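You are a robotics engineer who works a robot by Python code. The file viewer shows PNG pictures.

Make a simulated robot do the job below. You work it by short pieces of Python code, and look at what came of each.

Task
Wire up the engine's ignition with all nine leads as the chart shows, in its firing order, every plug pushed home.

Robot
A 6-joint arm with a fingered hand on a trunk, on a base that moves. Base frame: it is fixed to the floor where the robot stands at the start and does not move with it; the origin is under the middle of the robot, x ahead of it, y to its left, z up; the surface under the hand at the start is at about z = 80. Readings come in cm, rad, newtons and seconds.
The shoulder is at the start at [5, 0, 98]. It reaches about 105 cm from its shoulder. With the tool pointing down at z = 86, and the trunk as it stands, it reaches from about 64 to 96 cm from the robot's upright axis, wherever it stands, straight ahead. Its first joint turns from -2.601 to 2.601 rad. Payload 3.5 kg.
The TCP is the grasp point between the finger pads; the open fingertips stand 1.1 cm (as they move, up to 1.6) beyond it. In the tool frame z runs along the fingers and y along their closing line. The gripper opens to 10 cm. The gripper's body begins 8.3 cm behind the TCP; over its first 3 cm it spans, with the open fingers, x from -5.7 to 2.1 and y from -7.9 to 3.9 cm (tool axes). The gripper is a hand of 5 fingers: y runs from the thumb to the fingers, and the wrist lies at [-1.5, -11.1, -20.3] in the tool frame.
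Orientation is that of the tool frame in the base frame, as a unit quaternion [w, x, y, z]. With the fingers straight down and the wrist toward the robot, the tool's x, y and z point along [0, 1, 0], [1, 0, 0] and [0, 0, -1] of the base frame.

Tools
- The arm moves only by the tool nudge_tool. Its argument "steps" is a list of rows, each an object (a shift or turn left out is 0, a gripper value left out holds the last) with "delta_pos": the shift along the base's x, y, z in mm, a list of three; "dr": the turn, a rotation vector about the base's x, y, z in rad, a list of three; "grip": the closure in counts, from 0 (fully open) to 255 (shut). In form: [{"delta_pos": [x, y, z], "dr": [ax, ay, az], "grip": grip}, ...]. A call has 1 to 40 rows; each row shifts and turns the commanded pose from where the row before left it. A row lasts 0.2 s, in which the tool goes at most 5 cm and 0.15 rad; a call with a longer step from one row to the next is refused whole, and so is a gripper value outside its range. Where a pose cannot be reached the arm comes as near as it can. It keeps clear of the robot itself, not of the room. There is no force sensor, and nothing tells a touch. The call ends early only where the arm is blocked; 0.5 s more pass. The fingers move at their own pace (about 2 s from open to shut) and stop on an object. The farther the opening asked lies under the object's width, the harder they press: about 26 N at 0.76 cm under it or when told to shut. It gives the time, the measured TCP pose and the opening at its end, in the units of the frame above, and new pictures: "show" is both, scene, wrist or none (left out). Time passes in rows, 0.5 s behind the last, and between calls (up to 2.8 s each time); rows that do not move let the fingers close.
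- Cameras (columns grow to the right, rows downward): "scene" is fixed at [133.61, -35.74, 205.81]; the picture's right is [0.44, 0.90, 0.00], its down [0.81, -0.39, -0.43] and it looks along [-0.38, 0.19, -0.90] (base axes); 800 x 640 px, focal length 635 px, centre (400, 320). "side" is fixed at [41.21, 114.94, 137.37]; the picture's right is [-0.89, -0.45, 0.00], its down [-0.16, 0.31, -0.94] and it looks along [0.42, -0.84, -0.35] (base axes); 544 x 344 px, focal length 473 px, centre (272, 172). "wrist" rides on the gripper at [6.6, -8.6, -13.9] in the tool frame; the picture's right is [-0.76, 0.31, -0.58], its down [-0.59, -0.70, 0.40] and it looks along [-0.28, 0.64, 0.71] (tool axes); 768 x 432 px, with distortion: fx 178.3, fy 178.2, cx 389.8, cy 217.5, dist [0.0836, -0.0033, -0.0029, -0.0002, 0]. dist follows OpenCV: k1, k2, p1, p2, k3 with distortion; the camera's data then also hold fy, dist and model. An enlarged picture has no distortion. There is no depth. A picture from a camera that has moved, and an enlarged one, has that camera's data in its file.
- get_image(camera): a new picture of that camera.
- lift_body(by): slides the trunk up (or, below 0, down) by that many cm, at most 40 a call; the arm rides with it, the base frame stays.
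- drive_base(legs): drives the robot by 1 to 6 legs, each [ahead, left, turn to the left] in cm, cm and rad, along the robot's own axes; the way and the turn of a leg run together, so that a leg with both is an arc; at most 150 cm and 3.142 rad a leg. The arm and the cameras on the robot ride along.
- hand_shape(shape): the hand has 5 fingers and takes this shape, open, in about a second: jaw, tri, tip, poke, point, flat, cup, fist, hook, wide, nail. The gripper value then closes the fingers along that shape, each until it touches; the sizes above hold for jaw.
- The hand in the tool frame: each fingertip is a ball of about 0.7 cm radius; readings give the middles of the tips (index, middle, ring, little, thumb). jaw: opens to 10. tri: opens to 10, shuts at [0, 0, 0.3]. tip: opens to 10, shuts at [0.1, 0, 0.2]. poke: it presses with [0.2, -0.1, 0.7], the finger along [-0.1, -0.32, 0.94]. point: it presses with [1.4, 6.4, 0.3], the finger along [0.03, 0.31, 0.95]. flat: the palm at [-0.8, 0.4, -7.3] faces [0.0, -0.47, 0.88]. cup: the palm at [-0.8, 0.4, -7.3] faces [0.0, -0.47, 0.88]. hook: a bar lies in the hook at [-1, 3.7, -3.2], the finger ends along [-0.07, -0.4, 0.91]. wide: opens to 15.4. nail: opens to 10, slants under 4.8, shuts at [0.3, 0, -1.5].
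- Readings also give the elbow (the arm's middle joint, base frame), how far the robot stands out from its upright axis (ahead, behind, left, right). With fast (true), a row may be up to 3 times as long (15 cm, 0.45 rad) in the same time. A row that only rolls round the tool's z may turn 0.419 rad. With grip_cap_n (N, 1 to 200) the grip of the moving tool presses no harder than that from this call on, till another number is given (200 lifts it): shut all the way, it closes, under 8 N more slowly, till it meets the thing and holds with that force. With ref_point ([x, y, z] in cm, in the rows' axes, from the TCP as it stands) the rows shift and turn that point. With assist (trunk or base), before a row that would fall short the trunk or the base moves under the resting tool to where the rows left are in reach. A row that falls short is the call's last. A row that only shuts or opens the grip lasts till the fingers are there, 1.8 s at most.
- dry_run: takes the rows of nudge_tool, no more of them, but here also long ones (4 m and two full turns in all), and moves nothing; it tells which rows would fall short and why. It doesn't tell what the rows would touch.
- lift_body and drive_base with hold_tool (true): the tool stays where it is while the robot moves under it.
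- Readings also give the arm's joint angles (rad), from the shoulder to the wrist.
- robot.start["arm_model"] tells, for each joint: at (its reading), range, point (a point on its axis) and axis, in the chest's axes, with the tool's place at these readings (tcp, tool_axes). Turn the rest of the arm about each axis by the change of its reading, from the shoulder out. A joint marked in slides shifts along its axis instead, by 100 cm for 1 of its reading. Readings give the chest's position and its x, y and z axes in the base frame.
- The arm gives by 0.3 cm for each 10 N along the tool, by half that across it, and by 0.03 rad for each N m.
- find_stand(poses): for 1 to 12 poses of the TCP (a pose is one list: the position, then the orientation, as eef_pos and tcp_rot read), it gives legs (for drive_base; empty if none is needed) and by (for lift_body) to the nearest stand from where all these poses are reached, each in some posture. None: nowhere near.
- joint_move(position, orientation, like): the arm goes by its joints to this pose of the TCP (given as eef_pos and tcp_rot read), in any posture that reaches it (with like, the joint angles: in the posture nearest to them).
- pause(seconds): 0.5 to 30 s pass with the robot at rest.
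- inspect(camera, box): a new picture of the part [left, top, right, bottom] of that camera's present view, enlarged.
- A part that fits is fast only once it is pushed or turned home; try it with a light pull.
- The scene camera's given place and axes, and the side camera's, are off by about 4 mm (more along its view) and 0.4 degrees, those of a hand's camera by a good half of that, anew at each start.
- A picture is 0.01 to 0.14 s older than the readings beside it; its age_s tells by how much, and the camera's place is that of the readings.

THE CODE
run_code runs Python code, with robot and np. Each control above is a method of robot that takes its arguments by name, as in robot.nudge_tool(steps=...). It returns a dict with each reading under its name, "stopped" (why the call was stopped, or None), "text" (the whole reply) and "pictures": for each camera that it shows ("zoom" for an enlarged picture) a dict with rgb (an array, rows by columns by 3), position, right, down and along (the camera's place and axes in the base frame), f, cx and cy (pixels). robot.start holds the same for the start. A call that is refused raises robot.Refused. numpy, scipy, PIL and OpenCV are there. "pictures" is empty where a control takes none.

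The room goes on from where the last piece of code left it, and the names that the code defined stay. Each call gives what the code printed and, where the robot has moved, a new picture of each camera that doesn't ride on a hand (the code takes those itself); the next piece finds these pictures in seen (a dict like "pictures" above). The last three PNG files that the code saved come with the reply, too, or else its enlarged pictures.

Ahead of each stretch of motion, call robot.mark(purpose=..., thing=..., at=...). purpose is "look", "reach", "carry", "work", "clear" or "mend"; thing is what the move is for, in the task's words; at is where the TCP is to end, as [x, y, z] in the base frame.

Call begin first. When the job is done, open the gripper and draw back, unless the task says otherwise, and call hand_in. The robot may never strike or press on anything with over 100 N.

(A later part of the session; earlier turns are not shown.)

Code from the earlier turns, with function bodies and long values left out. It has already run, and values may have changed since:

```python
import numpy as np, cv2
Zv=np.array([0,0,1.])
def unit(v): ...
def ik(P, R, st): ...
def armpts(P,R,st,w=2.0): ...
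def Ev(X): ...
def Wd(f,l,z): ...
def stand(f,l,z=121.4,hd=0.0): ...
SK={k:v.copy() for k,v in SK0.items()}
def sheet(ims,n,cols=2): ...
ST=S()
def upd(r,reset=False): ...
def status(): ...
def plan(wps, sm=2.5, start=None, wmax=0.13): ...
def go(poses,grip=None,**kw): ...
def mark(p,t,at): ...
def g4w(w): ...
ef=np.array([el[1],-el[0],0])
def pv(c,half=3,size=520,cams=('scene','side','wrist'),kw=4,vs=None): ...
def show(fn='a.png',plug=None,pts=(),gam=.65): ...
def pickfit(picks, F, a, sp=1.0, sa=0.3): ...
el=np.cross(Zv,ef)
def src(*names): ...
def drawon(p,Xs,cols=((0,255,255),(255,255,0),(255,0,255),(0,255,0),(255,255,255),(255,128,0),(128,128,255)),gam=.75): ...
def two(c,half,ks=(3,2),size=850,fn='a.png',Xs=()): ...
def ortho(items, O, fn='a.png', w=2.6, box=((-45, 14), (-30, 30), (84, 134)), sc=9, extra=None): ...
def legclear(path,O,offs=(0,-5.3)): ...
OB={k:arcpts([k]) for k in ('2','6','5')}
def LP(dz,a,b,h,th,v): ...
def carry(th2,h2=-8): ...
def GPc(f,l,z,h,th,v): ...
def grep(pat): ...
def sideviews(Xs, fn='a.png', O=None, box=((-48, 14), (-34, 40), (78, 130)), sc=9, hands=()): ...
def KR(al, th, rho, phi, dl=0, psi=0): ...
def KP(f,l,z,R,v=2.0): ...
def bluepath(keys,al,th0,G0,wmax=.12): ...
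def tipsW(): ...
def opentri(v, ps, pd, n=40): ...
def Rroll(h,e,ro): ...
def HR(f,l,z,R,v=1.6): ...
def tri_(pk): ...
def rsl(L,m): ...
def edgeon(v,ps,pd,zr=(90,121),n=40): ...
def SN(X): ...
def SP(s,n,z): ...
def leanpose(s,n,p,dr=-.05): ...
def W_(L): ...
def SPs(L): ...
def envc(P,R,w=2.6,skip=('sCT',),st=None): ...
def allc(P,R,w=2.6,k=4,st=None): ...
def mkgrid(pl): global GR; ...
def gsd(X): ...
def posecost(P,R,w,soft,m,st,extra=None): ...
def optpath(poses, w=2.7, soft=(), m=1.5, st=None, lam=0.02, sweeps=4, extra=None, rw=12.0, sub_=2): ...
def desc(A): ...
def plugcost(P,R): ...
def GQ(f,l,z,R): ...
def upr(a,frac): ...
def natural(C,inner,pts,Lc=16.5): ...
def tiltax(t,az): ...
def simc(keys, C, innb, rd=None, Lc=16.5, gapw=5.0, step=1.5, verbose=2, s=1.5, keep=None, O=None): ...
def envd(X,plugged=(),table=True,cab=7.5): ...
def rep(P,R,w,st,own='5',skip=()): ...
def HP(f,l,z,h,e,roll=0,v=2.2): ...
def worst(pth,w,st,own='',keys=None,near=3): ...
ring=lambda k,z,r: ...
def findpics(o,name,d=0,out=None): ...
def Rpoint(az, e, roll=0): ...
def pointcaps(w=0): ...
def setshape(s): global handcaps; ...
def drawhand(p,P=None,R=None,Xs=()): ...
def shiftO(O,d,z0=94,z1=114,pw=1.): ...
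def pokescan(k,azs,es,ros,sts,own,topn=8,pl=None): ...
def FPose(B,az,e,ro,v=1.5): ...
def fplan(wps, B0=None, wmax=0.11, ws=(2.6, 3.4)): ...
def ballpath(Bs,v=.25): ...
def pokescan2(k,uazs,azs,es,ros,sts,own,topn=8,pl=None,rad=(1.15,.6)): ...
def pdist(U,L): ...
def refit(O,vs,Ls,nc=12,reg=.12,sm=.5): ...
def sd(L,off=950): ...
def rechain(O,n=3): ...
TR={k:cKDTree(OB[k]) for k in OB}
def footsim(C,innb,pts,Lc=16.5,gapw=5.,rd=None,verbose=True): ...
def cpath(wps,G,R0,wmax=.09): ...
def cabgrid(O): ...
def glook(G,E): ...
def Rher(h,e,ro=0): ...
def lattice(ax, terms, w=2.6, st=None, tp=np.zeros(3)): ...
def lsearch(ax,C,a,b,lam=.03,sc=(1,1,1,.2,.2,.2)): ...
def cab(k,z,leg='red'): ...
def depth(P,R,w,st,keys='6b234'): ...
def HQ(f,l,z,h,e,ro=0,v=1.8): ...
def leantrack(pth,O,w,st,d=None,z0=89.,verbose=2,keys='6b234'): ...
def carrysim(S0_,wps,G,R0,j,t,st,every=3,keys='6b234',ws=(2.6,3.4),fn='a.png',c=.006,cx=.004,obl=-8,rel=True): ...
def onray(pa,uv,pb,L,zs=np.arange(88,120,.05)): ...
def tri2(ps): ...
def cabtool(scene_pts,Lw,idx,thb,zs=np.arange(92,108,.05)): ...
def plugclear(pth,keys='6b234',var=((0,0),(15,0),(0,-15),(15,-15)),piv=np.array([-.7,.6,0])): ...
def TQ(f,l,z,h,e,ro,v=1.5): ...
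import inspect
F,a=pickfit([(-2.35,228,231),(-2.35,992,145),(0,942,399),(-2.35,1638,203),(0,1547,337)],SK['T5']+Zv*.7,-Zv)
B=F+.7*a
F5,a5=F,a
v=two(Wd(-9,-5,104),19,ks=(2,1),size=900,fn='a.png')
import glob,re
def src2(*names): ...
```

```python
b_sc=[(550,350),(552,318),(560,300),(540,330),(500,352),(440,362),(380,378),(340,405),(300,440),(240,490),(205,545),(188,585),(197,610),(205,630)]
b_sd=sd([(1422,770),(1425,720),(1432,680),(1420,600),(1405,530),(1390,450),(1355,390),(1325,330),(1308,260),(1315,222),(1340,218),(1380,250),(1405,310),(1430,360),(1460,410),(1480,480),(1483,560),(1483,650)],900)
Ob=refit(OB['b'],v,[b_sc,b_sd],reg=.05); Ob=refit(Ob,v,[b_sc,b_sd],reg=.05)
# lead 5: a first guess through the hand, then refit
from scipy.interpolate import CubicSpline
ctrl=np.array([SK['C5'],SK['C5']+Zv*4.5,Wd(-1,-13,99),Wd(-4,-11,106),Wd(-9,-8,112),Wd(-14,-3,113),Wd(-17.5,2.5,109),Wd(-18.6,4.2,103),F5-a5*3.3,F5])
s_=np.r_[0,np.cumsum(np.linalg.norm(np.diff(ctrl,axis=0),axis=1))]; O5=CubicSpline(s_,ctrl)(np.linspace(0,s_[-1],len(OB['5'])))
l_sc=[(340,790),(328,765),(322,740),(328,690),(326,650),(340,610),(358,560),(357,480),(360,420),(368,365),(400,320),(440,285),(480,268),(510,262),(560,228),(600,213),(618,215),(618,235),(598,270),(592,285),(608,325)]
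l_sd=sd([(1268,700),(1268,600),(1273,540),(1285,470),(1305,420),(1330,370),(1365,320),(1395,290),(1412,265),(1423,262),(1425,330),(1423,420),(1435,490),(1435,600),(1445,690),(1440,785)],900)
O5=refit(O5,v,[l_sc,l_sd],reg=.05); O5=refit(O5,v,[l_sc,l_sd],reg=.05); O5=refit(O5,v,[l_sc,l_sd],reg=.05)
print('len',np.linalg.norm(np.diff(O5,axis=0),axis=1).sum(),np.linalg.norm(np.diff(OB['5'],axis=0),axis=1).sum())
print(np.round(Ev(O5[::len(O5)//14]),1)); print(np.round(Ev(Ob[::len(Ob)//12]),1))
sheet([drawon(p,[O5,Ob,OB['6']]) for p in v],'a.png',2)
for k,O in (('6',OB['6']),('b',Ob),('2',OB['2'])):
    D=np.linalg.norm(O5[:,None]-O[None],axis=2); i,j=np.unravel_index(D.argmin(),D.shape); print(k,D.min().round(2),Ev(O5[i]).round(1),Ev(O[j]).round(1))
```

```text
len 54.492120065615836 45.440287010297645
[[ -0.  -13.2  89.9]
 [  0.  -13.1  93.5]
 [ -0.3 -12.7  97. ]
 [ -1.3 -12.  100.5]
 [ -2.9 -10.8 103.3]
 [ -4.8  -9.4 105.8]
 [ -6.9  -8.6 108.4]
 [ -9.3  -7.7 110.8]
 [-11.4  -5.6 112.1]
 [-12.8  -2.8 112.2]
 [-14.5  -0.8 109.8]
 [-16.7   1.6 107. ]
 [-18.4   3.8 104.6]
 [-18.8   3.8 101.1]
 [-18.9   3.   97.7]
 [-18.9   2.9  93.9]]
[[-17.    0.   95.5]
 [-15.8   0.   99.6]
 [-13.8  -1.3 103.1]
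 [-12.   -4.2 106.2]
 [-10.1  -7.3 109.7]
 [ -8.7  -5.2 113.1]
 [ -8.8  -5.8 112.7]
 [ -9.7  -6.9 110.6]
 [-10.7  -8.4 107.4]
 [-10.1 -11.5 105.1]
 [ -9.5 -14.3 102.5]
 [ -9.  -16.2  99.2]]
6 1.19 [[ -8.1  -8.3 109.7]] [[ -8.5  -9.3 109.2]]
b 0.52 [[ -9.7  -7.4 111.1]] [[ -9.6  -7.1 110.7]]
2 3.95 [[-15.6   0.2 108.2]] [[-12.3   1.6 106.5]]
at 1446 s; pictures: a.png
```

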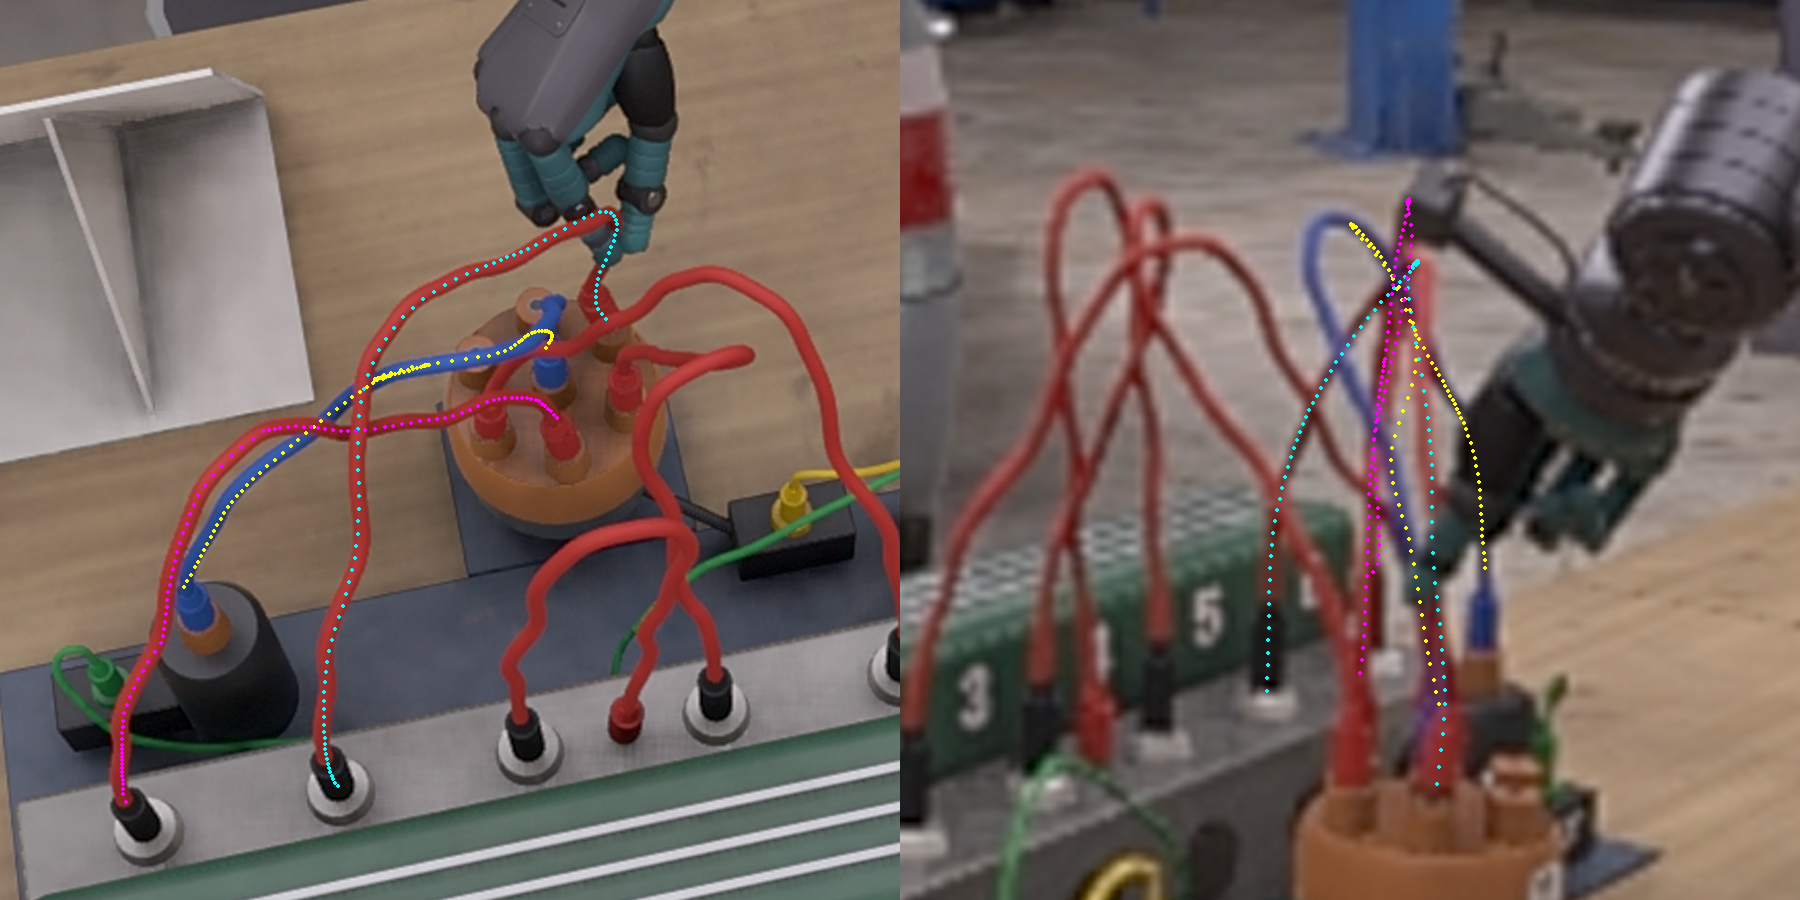

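```python
ctrl=np.array([Wd(-17,0,95.5),Wd(-17,0.5,99.5),Wd(-15,0.5,103),Wd(-12,0,107),Wd(-9.5,-.5,111),Wd(-8.8,-2,113.3),Wd(-9.3,-4.5,112.5),Wd(-10,-7,110),Wd(-10.5,-9.5,107),Wd(-10,-13,104),Wd(-9,-16.2,99.2),OB['b'][-1]])
s_=np.r_[0,np.cumsum(np.linalg.norm(np.diff(ctrl,axis=0),axis=1))]; Ob=CubicSpline(s_,ctrl)(np.linspace(0,s_[-1],len(OB['b'])))
for _ in range(3): Ob=refit(Ob,v,[b_sc,b_sd],reg=.05)
print(np.linalg.norm(np.diff(Ob,axis=0),axis=1).sum(),np.linalg.norm(np.diff(OB['b'],axis=0),axis=1).sum()); print(np.round(Ev(Ob[::len(Ob)//12]),1))
sheet([drawon(p,[O5,Ob,OB['6']]) for p in v],'a.png',2)
OB['5']=O5; OB['b']=Ob
from scipy.spatial import cKDTree
for k in '5b': TR[k]=cKDTree(OB[k])
st=stand(-88.65,6.02,121,-0.031)
for dz in (0,2,4,5,6,7.5):
    P=ST.Pc-Zv*dz+(ef*.18-el*.57)*min(dz/4.5,1)
    print(dz,worst([(P,ST.Rc)],.7,st,keys='6b23'),ik(P,ST.Rc,st)[0].round(2))
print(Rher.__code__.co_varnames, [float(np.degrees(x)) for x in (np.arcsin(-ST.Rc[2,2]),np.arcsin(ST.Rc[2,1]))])
```

```text
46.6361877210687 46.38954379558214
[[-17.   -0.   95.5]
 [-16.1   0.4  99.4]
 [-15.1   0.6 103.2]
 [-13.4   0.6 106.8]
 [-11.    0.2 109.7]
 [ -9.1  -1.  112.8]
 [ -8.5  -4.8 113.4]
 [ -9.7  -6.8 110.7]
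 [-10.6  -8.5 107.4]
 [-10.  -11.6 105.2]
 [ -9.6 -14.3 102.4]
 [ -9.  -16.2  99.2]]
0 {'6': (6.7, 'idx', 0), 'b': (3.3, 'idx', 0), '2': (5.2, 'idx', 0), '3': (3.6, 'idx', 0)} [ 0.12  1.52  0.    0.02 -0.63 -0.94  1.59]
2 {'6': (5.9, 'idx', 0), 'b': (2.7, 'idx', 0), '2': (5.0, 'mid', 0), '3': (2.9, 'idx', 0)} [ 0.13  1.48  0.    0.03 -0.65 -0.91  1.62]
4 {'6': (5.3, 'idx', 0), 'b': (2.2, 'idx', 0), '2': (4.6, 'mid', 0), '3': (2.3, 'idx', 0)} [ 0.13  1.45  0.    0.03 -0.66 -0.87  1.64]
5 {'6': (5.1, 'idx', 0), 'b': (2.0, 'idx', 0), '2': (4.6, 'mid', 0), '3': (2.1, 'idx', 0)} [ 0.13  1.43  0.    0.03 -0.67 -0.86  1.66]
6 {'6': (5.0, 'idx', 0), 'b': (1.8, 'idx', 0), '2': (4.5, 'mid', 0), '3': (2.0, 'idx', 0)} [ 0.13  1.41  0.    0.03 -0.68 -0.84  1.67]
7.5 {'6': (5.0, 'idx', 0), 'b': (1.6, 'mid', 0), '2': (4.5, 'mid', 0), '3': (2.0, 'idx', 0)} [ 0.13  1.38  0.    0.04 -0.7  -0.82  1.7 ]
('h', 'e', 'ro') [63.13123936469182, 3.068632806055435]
at 1446 s; pictures: a.png
```

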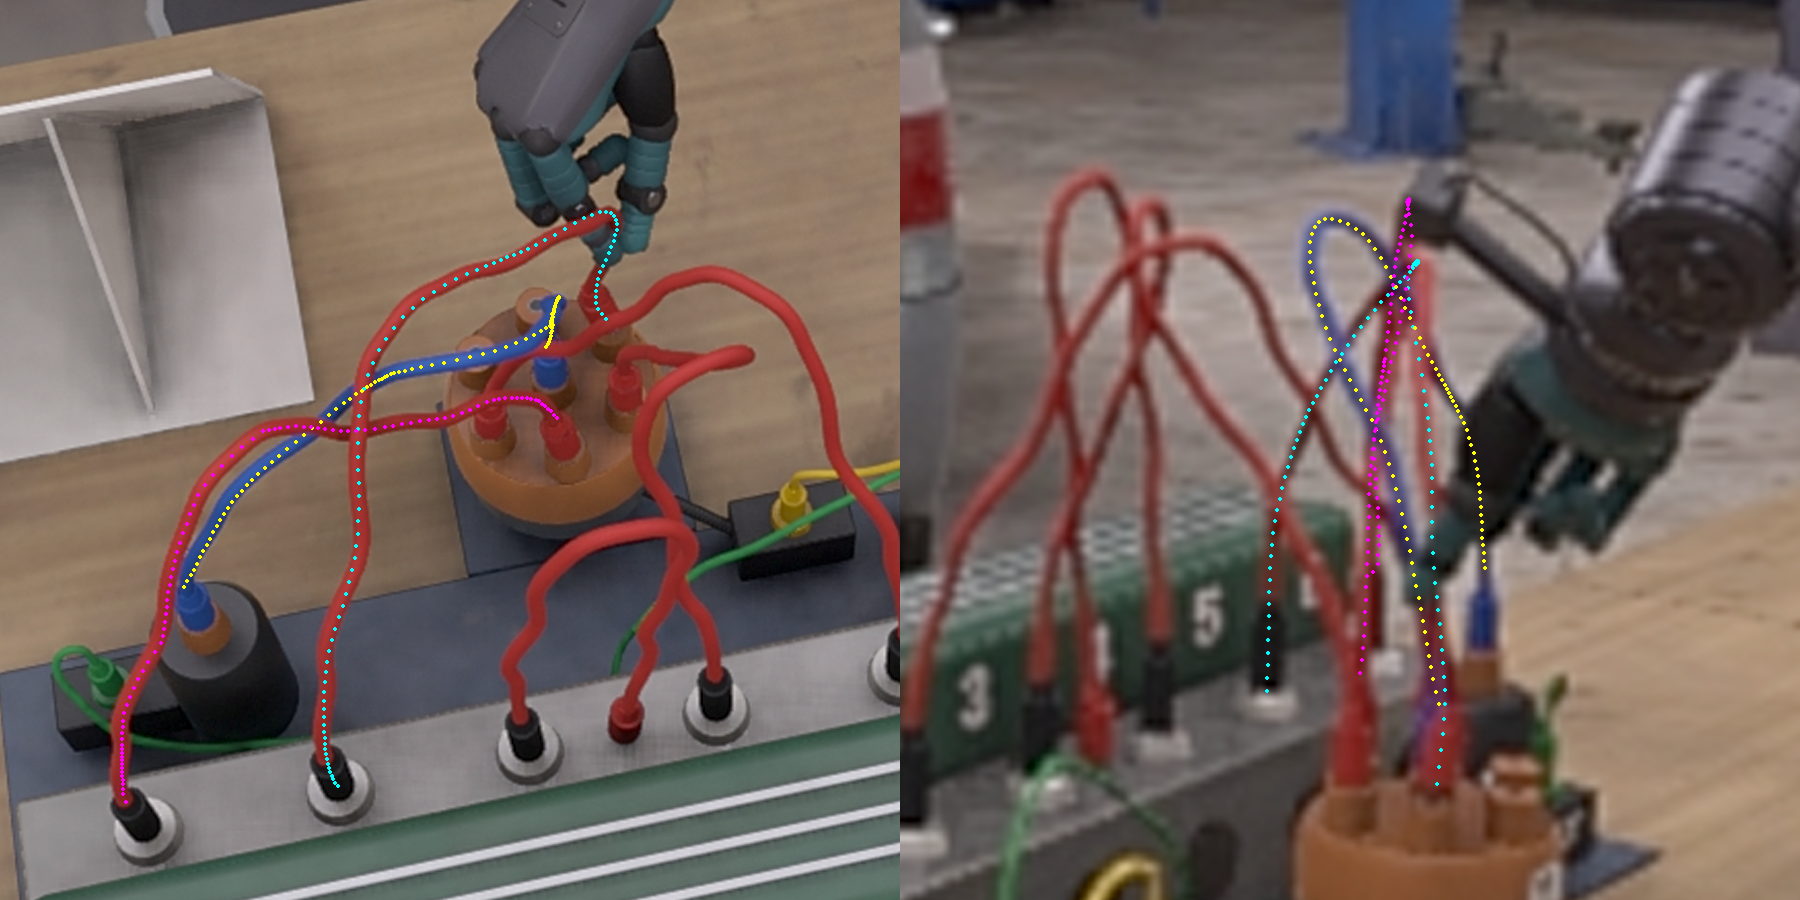

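```python
mark('work','red plug of lead 5: slide the fingers down its cable',ST.Pc-Zv*4.5)
r=robot.nudge_tool(steps=[{},{},{}],grip_cap_n=1); upd(r); status()
def vw(c=None,half=4.5,fn='a.png',**k):
    pv(SK['T5']+Zv*4 if c is None else c,half,620); show(fn,**k)
vw(SK['T5']+Zv*5,6,pts=[SK['T5']])
```

```text
t 1446.8 P [ 81.62 -16.53 101.9 ] E [-18.835   4.632 101.9  ] err [ 0.017 -0.172  0.059] rerr [0.001 0.005 0.002] w 0.97 stopped None
   q [ 0.122  1.524  0.     0.026 -0.627 -0.942  1.585] stand [-88.661   6.028 121.   ] -0.031 idx [0.04 1.82 0.45] thb [ 0.22 -0.03  0.13]
at 1447 s; pictures: scene, side, a.png
```

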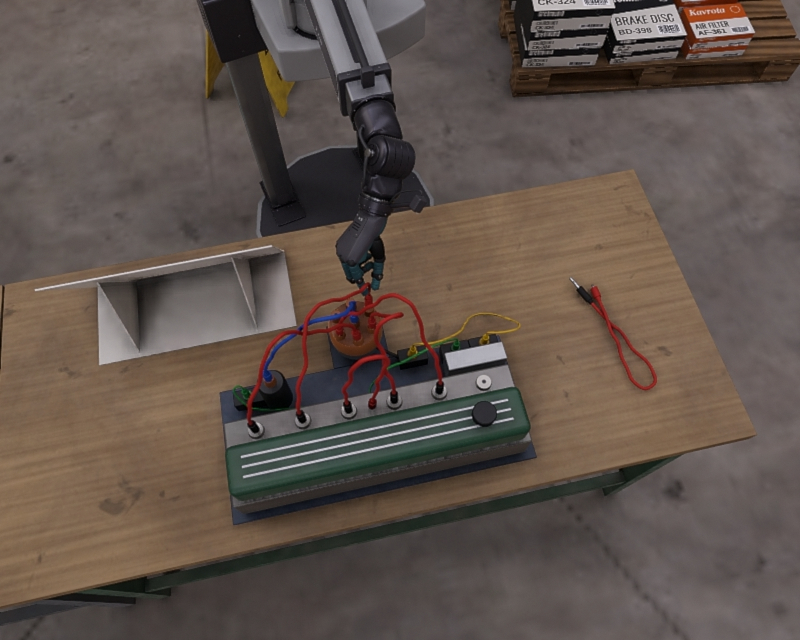

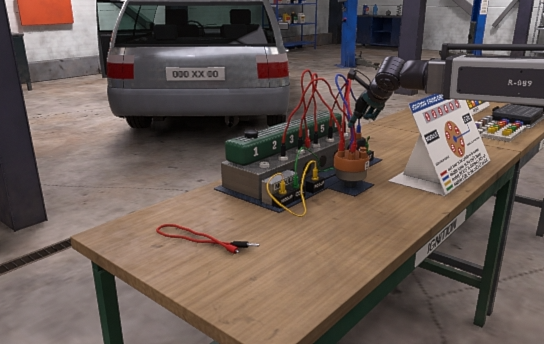

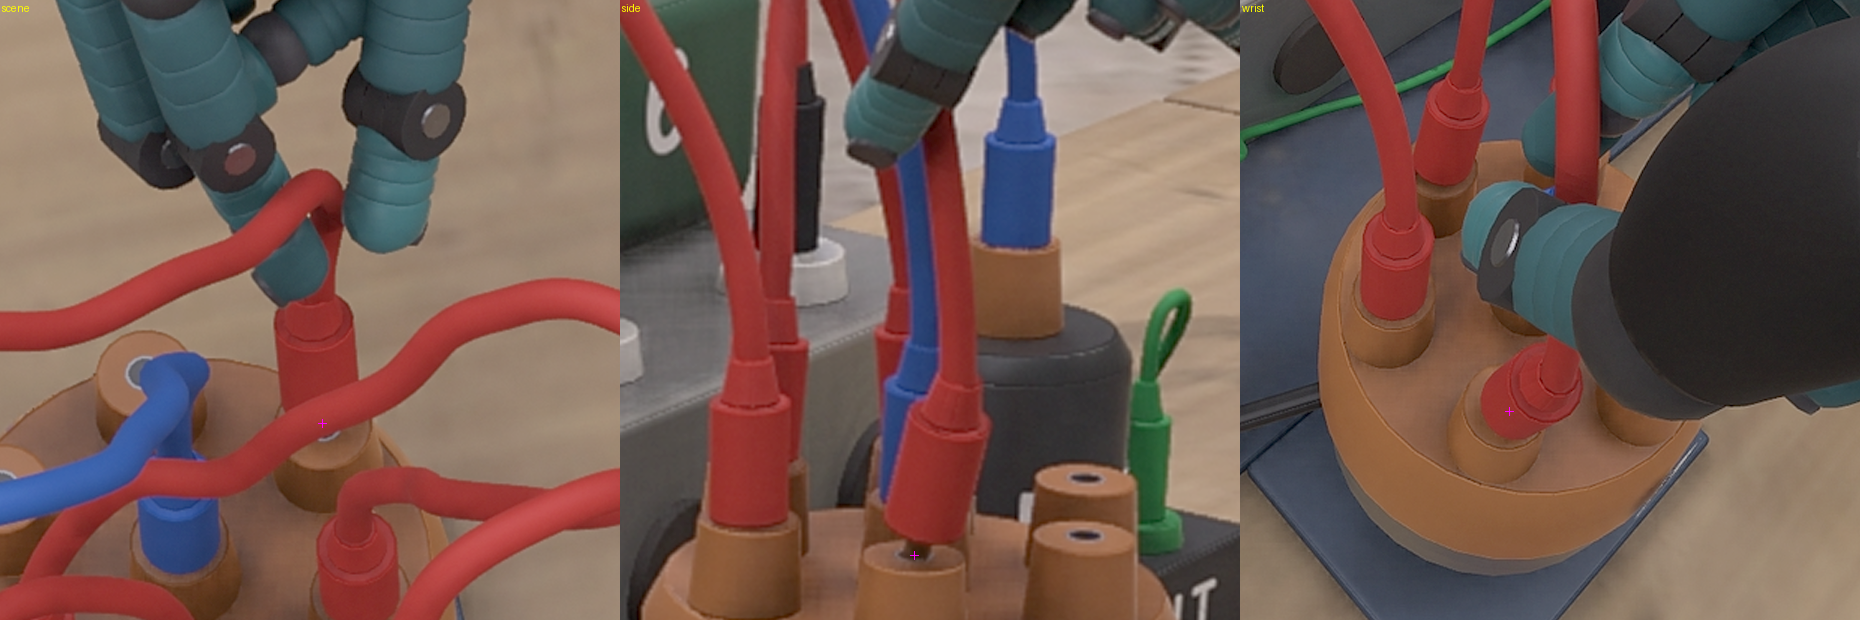

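```python
F,a=pickfit([(-2.35,314,322),(-2.35,950,417),(0,925,528),(-2.35,1548,380)],SK['T5']+Zv*.7,-Zv); B=F+.7*a
print(np.round(Ev(B)-Ev(SK['T5']),2),np.round([a@ef,a@el,a[2]],3),np.degrees(np.arccos(-a[2])),Ev(F-3.3*a).round(2))
print(np.round([Ev(t)[0] for t in tipsW()],2))
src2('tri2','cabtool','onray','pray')
```

```text
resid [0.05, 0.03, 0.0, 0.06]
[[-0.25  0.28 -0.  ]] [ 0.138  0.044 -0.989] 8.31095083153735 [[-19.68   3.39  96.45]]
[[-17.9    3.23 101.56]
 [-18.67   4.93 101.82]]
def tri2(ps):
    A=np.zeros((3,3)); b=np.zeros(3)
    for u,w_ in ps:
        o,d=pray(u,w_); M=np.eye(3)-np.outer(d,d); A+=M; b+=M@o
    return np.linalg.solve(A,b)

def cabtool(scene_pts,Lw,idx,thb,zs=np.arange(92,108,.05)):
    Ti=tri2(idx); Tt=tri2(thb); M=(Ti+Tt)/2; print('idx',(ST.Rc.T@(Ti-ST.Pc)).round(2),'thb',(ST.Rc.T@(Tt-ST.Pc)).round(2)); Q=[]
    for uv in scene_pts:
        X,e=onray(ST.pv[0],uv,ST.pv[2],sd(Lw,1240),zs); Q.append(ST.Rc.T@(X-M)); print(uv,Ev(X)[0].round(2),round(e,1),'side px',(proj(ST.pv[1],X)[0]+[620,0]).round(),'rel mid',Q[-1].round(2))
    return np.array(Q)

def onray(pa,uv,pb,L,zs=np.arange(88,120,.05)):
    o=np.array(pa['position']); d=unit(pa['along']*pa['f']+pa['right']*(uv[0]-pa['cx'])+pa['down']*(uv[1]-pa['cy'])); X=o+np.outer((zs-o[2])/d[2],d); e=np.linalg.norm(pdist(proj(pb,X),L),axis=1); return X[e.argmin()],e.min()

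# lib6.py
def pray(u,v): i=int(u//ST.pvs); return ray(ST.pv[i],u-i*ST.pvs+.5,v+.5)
at 1447 s; pictures: none, as the robot has not moved
```

```python
pv(SK['T5']+Zv*1.6,2.8,620); show('a.png',pts=[SK['T5']])
```

```text
at 1447 s; pictures: a.png
```

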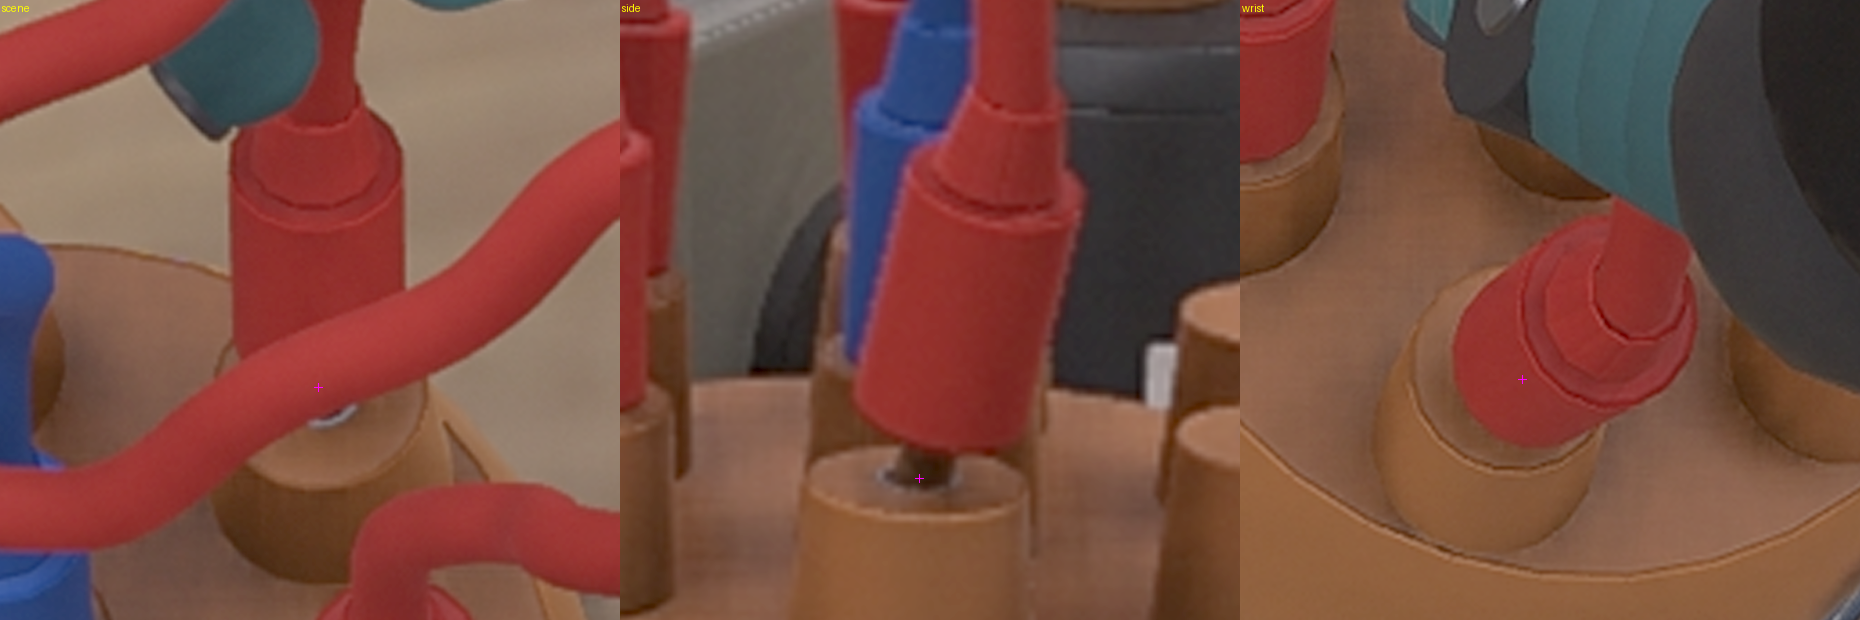

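```python
def ringfit(picks,k,gap=0.0):
    X=tri2(picks); B=SK[k]+Zv*gap; a=unit(B-X); print('ring',Ev(X)[0].round(2),'len',np.linalg.norm(B-X).round(2),'tilt %.0f az %.0f'%(np.degrees(np.arccos(-a[2])),np.degrees(np.arctan2(-a@el,-a@ef)))); return X,a
ringfit([(311,146),(997,190),(1625,307)],'T5')
P1=ST.Pc-Zv*2.2+ef*.25-el*.15
go(plan([(P1,None,0.5)],sm=1.5))
vw(SK['T5']+Zv*4,5,pts=[SK['T5']])
```

```text
ring [-19.66   3.5   95.53] len 3.14 tilt 15 az 164
t 1449.0 P [ 81.8  -16.61  99.55] E [-18.641   4.597  99.55 ] err [-0.011 -0.047 -0.091] rerr [-0.001  0.001  0.003] w 0.79 stopped None
   q [ 0.126  1.48   0.     0.028 -0.646 -0.904  1.616] stand [-88.649   6.021 121.   ] -0.031 idx [-0.02  2.14  0.45] thb [ 0.34 -0.25  0.3 ]
at 1450 s; pictures: scene, side, a.png
```

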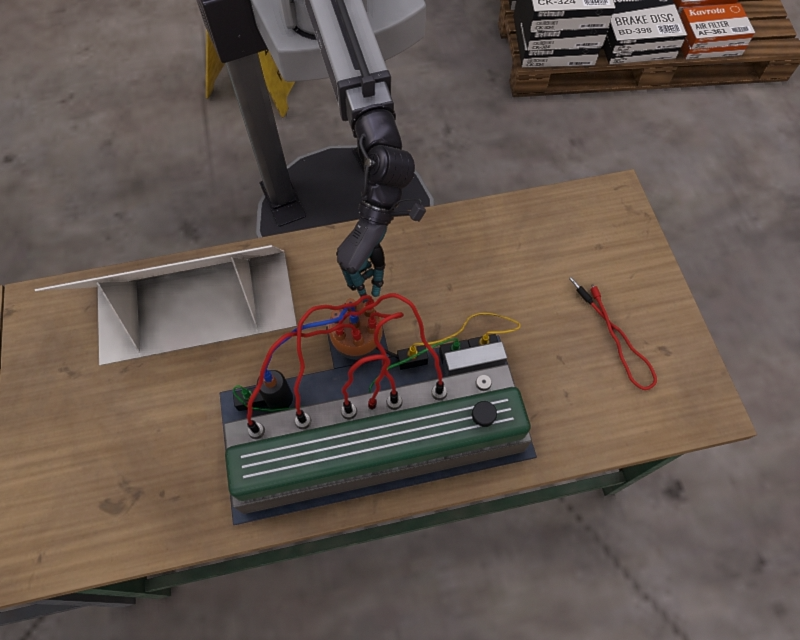

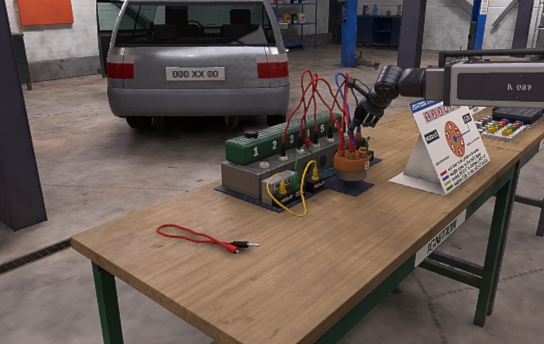

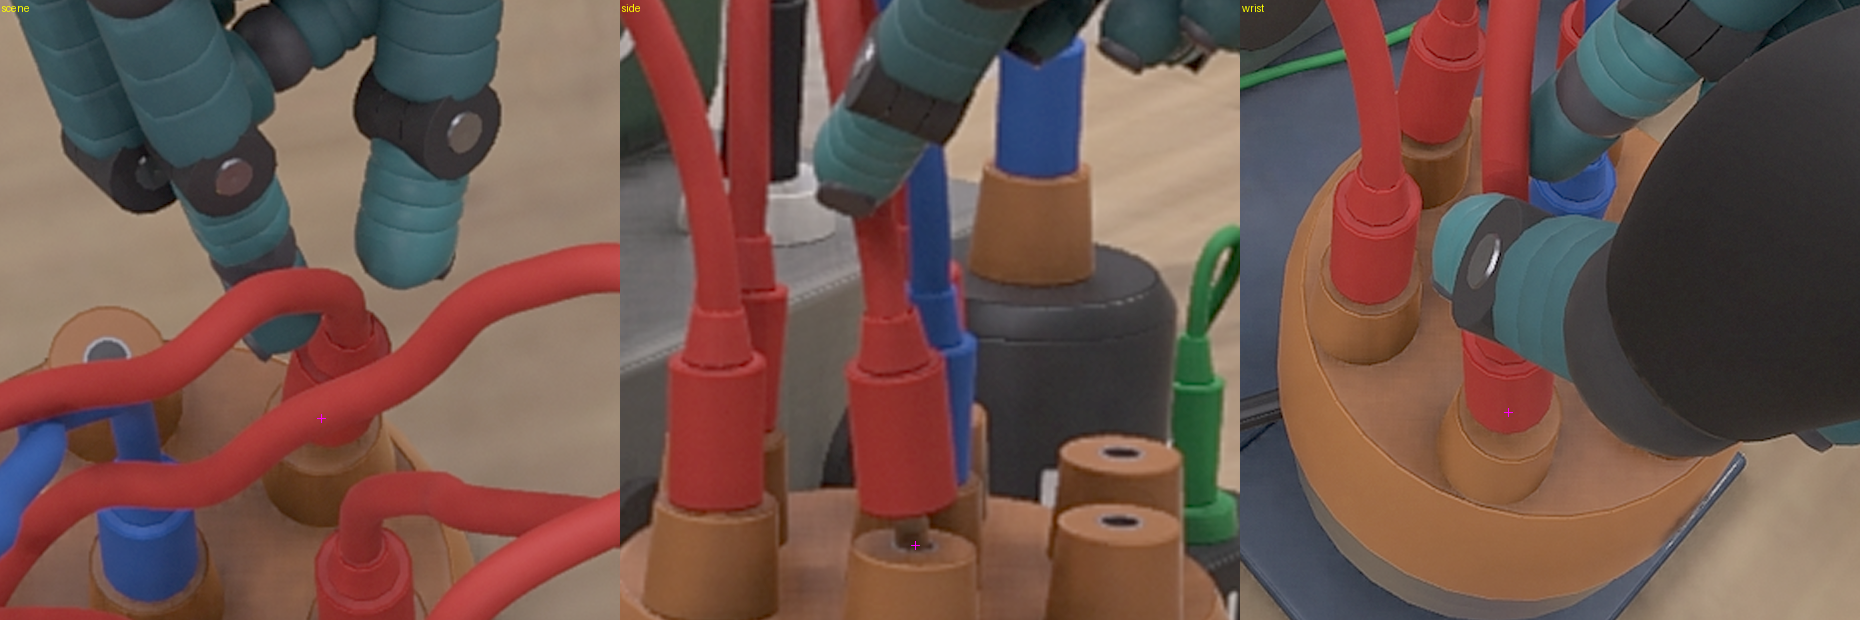

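```python
print(np.round([Ev(t)[0] for t in tipsW()],2))
v=two(Wd(-9,-5,104),19,ks=(2,1),size=900,fn='b.png',Xs=[OB['5'],OB['b']])
pv(Wd(-18.6,3.6,98.5),3.6,620); show('a.png',pts=list(tipsW())+[SK['T5']+Zv*z for z in (3,4,5,6,7,8,9)])
```

```text
[[-17.57   2.76  99.35]
 [-18.35   5.05  99.51]]
at 1455 s; pictures: b.png, a.png
```

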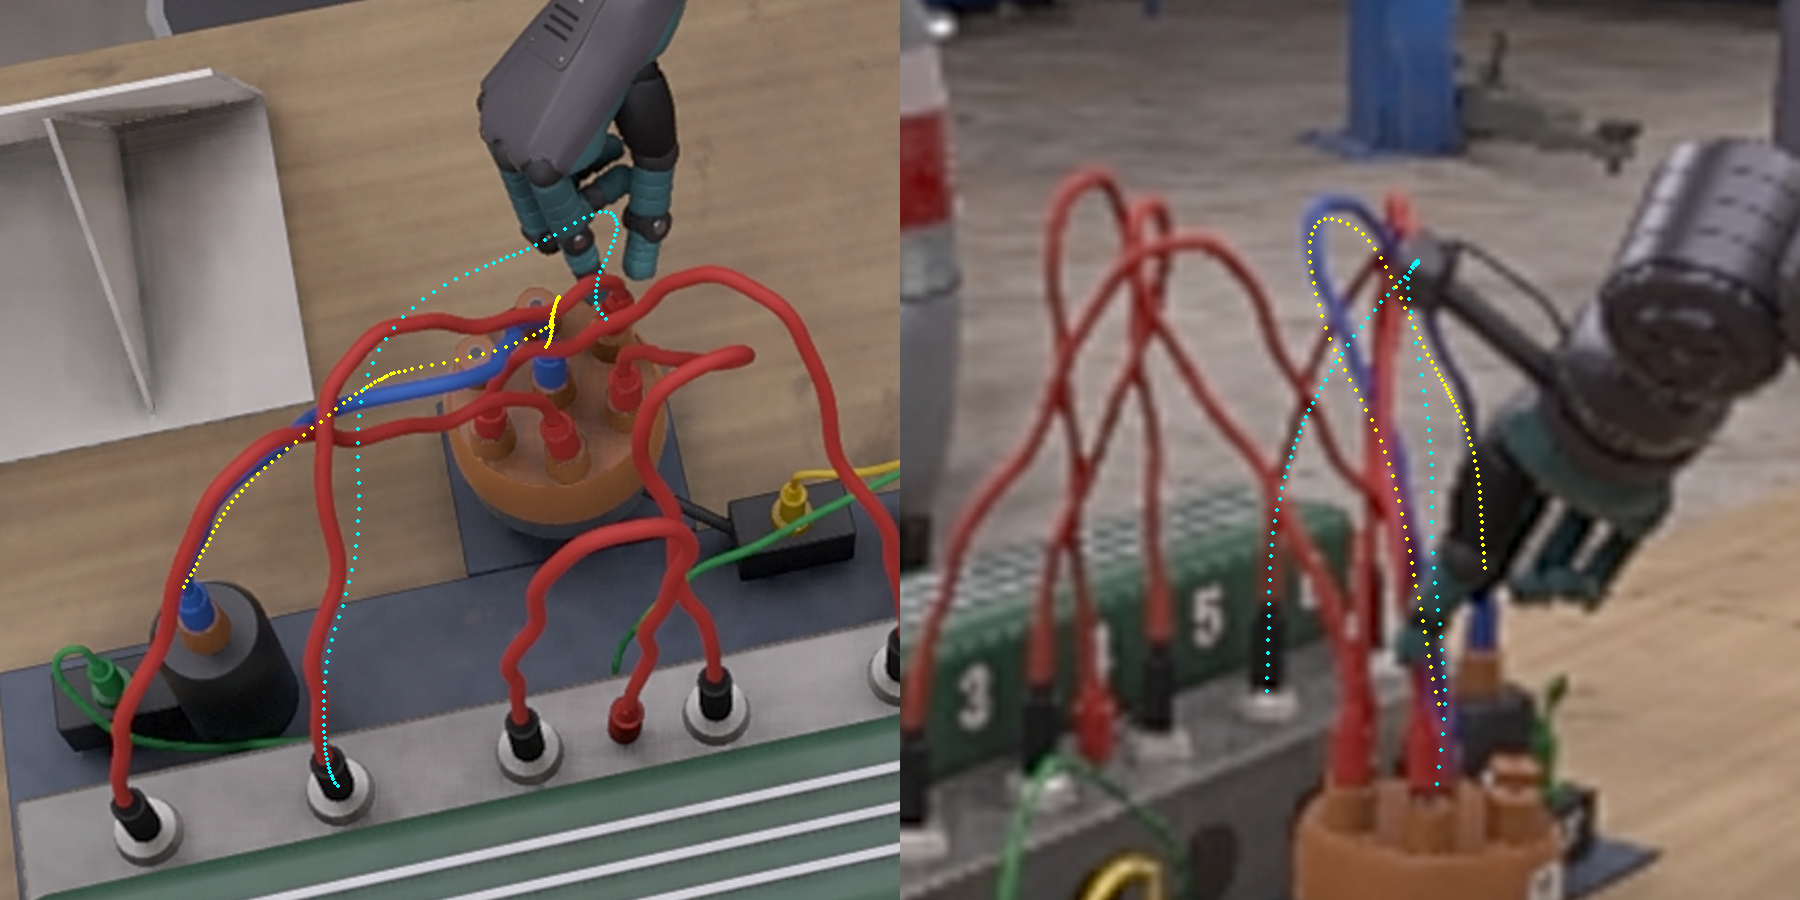

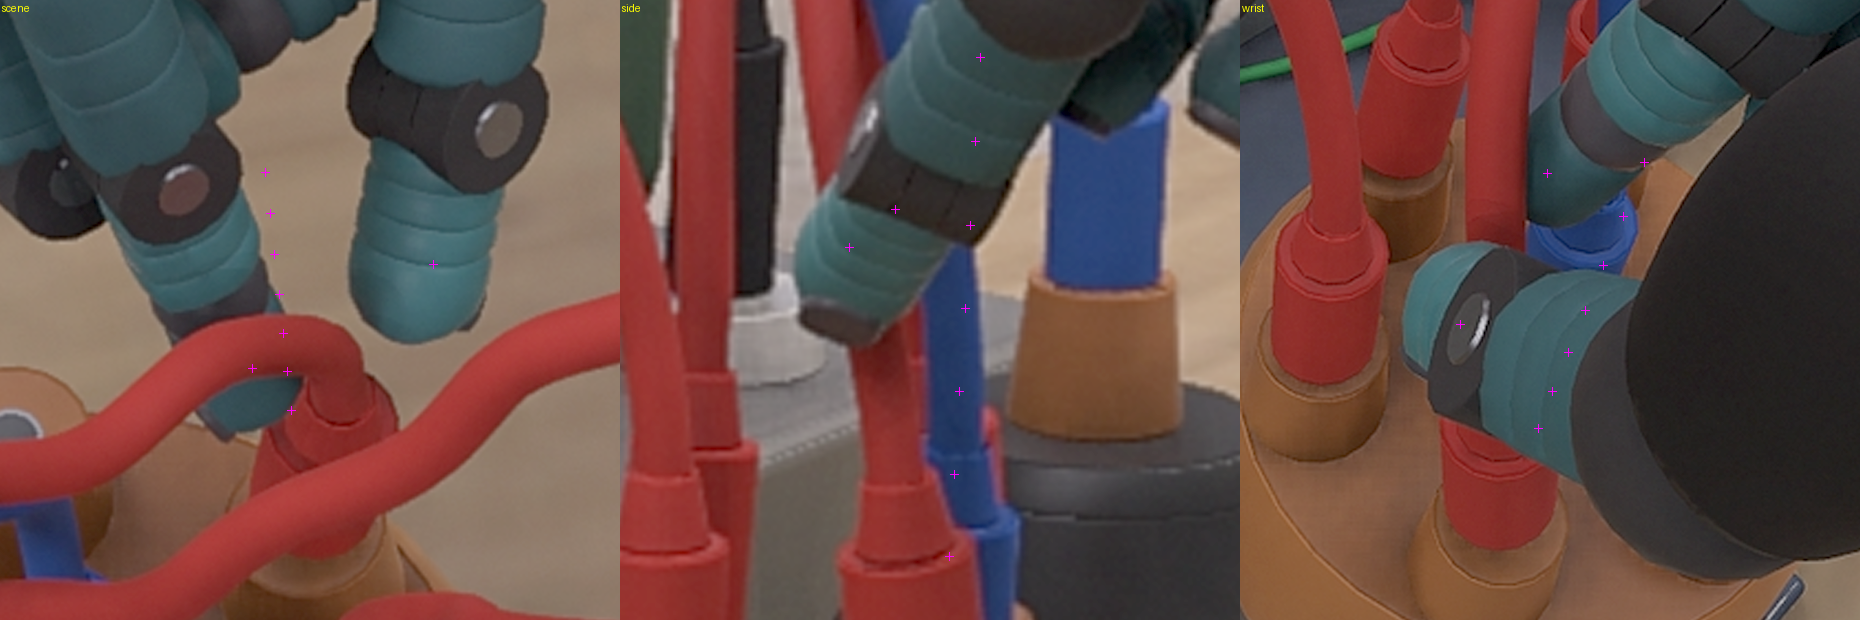

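```python
Ls=sd([(893,560),(890,470),(885,400),(878,345),(860,230),(838,110),(825,0)],620); Lw=sd([(1499,470),(1497,420),(1496,240),(1497,150),(1500,70),(1505,0)],1240)
I,T=tipsW()
for uv in [(337,397),(333,362),(315,340),(290,333),(260,337),(230,348),(180,385)]:
    X,e=onray(ST.pv[0],uv,ST.pv[1],Ls,np.arange(94,108,.05)); X2,e2=onray(ST.pv[0],uv,ST.pv[2],Lw,np.arange(94,108,.05))
    print(uv,Ev(X)[0].round(2),round(e),Ev(X2)[0].round(2),round(e2),'d idx',np.linalg.norm(X-I).round(2),np.linalg.norm(X2-I).round(2),(ST.Rc.T@(X2-I)).round(2))
X,a=ringfit([(326,425),(900,565),(1501,440)],'T5')
st=stand(-88.65,6.02,121,-0.031)
for h in (15,25,35,45,55,65):
  for e in (58,64,70):
    R=Rher(h,e,0); P=SK['T5']+Zv*2.2-R@np.array([.02,.05,.35]); q=ik(P,R,st)[0]
    X_,r_,n_=armpts(P,R,st,2.4); d=gsd(X_)-r_; j=d.argmin()
    print(h,e,q[[3,4,5,6]].round(2),'env %.1f %s'%(d[j],n_[j]),{k:v_[:2] for k,v_ in worst([(P,R)],2.4,st,keys='6b23').items()})
```

```text
(337, 397) [-18.26   3.77  96.85] 0 [-18.31   3.78  96.75] 0 d idx 2.78 2.88 [-1.35 -1.37  2.15]
(333, 362) [-17.88   3.73  98.5 ] 0 [-17.78   3.71  98.7 ] 0 d idx 1.32 1.17 [-0.08 -0.98  0.62]
(315, 340) [-17.16   3.47 100.55] 0 [-17.13   3.47 100.6 ] 0 d idx 1.45 1.5 [ 1.19 -0.39 -0.83]
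(290, 333) [-16.69   3.15 101.75] 0 [-16.64   3.14 101.85] 0 d idx 2.59 2.7 [ 2.02  0.18 -1.78]
(260, 337) [-16.69   2.81 101.8 ] 17 [-16.69   2.81 101.8 ] 25 d idx 2.61 2.61 [ 1.82  0.46 -1.81]
(230, 348) [-16.65   2.45 101.75] 30 [-16.73   2.46 101.6 ] 45 d idx 2.59 2.43 [ 1.56  0.75 -1.7 ]
(180, 385) [-16.36   1.82 101.65] 39 [-16.62   1.84 101.15] 67 d idx 2.77 2.24 [ 1.2   1.33 -1.34]
ring [-18.6    3.71  95.41] len 2.96 tilt 10 az 56
15 58 [ 0.03 -0.74 -0.87  1.92] env 0.4 idx {'6': (4.6, 'idx'), 'b': (1.0, 'idx'), '2': (4.7, 'idx'), '3': (2.8, 'idx')}
15 64 [ 0.05 -0.69 -0.98  1.82] env 0.4 idx {'6': (4.6, 'idx'), 'b': (1.0, 'idx'), '2': (4.5, 'idx'), '3': (2.8, 'idx')}
15 70 [ 0.06 -0.67 -1.08  1.73] env 0.4 idx {'6': (4.6, 'idx'), 'b': (0.9, 'idx'), '2': (4.2, 'idx'), '3': (2.7, 'idx')}
25 58 [ 0.02 -0.61 -0.73  1.68] env 0.3 idx {'6': (4.4, 'idx'), 'b': (0.8, 'idx'), '2': (4.2, 'idx'), '3': (2.5, 'idx')}
25 64 [ 0.03 -0.6  -0.84  1.6 ] env 0.3 idx {'6': (4.4, 'idx'), 'b': (0.8, 'idx'), '2': (4.1, 'idx'), '3': (2.4, 'idx')}
25 70 [ 0.05 -0.59 -0.95  1.54] env 0.3 idx {'6': (4.3, 'idx'), 'b': (0.7, 'idx'), '2': (3.9, 'idx'), '3': (2.4, 'idx')}
35 58 [ 0.01 -0.41 -0.61  1.36] env 0.3 idx {'6': (4.1, 'idx'), 'b': (0.6, 'idx'), '2': (3.7, 'mid'), '3': (2.1, 'idx')}
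35 64 [ 0.03 -0.44 -0.73  1.33] env 0.3 idx {'6': (4.1, 'idx'), 'b': (0.6, 'idx'), '2': (3.6, 'mid'), '3': (2.1, 'idx')}
35 70 [ 0.04 -0.48 -0.84  1.3 ] env 0.3 idx {'6': (4.0, 'idx'), 'b': (0.5, 'idx'), '2': (3.4, 'mid'), '3': (2.1, 'idx')}
45 58 [ 0.01 -0.11 -0.55  0.95] env 0.3 idx {'6': (3.9, 'idx'), 'b': (0.4, 'idx'), '2': (3.0, 'mid'), '3': (1.8, 'idx')}
45 64 [ 0.02 -0.22 -0.65  1.  ] env 0.4 idx {'6': (3.8, 'idx'), 'b': (0.3, 'idx'), '2': (2.9, 'mid'), '3': (1.8, 'idx')}
45 70 [ 0.03 -0.31 -0.75  1.02] env 0.4 idx {'6': (3.7, 'idx'), 'b': (0.1, 'idx'), '2': (2.9, 'mid'), '3': (1.8, 'idx')}
55 58 [ 0.02  0.21 -0.57  0.52] env 0.4 idx {'6': (3.6, 'mid'), 'b': (0.0, 'idx'), '2': (2.4, 'mid'), '3': (1.5, 'idx')}
55 64 [ 0.03  0.04 -0.63  0.62] env 0.5 idx {'6': (3.4, 'mid'), 'b': (-0.1, 'idx'), '2': (2.4, 'mid'), '3': (1.5, 'idx')}
55 70 [ 0.04 -0.1  -0.71  0.7 ] env 0.6 idx {'6': (3.3, 'mid'), 'b': (-0.0, 'mid'), '2': (2.4, 'mid'), '3': (1.5, 'idx')}
65 58 [ 0.03  0.47 -0.65  0.16] env 0.2 mid {'6': (2.8, 'mid'), 'b': (-0.3, 'idx'), '2': (1.9, 'mid'), '3': (1.3, 'idx')}
65 64 [ 0.04  0.29 -0.67  0.27] env 0.4 mid {'6': (2.7, 'mid'), 'b': (-0.5, 'mid'), '2': (2.0, 'mid'), '3': (1.3, 'idx')}
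65 70 [ 0.04  0.12 -0.71  0.36] env 0.6 idx {'6': (2.6, 'mid'), 'b': (-0.7, 'mid'), '2': (2.0, 'mid'), '3': (1.3, 'idx')}
at 1455 s; pictures: none, as the robot has not moved
```

```python
X_,r_,n_=armpts(ST.Pc,ST.Rc,st,2.4); L=(X_-ST.Pc)@ST.Rc
for nm in ('idx','thb'):
    m=n_==nm; 
    if m.any(): j=L[m][:,2].argmax(); print(nm,L[m][j].round(2),r_[m][j])
print(set(n_), g4w(2.4))
it=np.array([0.02,1.9,0.45])
def IP(f,l,z,h,e,v): R=Rher(h,e,0); return (Wd(f,l,z)-R@it,R,v)
wps=[IP(-17.2,2.8,99.2,28,64,.35),IP(-16.95,2.85,98.7,33,64,.35),IP(-17.4,2.65,97.2,40,64,.4)]
pth=plan(wps,sm=1.5)
print(len(pth)); 
for P,R in pth: print(Ev(P)[0].round(2),Ev(P+R@it)[0].round(2),ik(P,R,st)[0][3].round(3))
print(worst(pth,2.4,st,keys='6b23'))
```

```text
idx [0.1  1.9  0.25] 0.74
thb [ 0.  -2.   0.3] 0.78
{np.str_('plm'), np.str_('thb'), np.str_('wrs'), np.str_('mid'), np.str_('rng'), np.str_('lit'), np.str_('fln'), np.str_('cam'), np.str_('idx'), np.str_('boom')} 194
9
[-18.56   4.58  99.63] [-17.53   2.95  99.31] 0.03
[-18.35   4.43  99.56] [-17.27   2.84  99.19] 0.032
[-18.22   4.35  99.33] [-17.07   2.82  98.94] 0.032
[-18.22   4.3   99.01] [-17.     2.83  98.62] 0.03
[-18.34   4.23  98.68] [-17.07   2.79  98.28] 0.028
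[-18.48   4.15  98.34] [-17.17   2.75  97.95] 0.026
[-18.62   4.07  98.01] [-17.27   2.7   97.61] 0.024
[-18.74   3.99  97.71] [-17.37   2.66  97.31] 0.023
[-18.79   3.97  97.6 ] [-17.4    2.65  97.2 ] 0.023
{'6': (4.2, 'idx', 5), 'b': (1.0, 'idx', 7), '2': (3.4, 'mid', 6), '3': (1.6, 'idx', 4)}
at 1455 s; pictures: none, as the robot has not moved
```

```python
mark('reach','red plug of lead 5, standing in tower 5',SK['T5']+Zv*2.5)
go(pth,grip=g4w(2.4),grip_cap_n=12)
print(np.round([Ev(t)[0] for t in tipsW()],2))
pv(Wd(-18.7,3.4,95.5),3.8,620); show('a.png',pts=list(tipsW())+[SK['T5']+Zv*z for z in (0,2,3,4)])
```

```text
t 1456.8 P [ 81.71 -17.31  97.76] E [-18.565   3.895  97.76 ] err [ 0.198 -0.122  0.164] rerr [-0.003 -0.003  0.003] w 2.48 stopped None
   q [ 0.229  1.454  0.     0.024 -0.335 -0.737  1.166] stand [-88.659   6.019 121.   ] -0.031 idx [-0.04  1.72  0.43] thb [-0.01 -2.04  0.26]
[[-17.56   2.75  97.19]
 [-20.02   5.6   97.36]]
at 1457 s; pictures: scene, side, a.png
```

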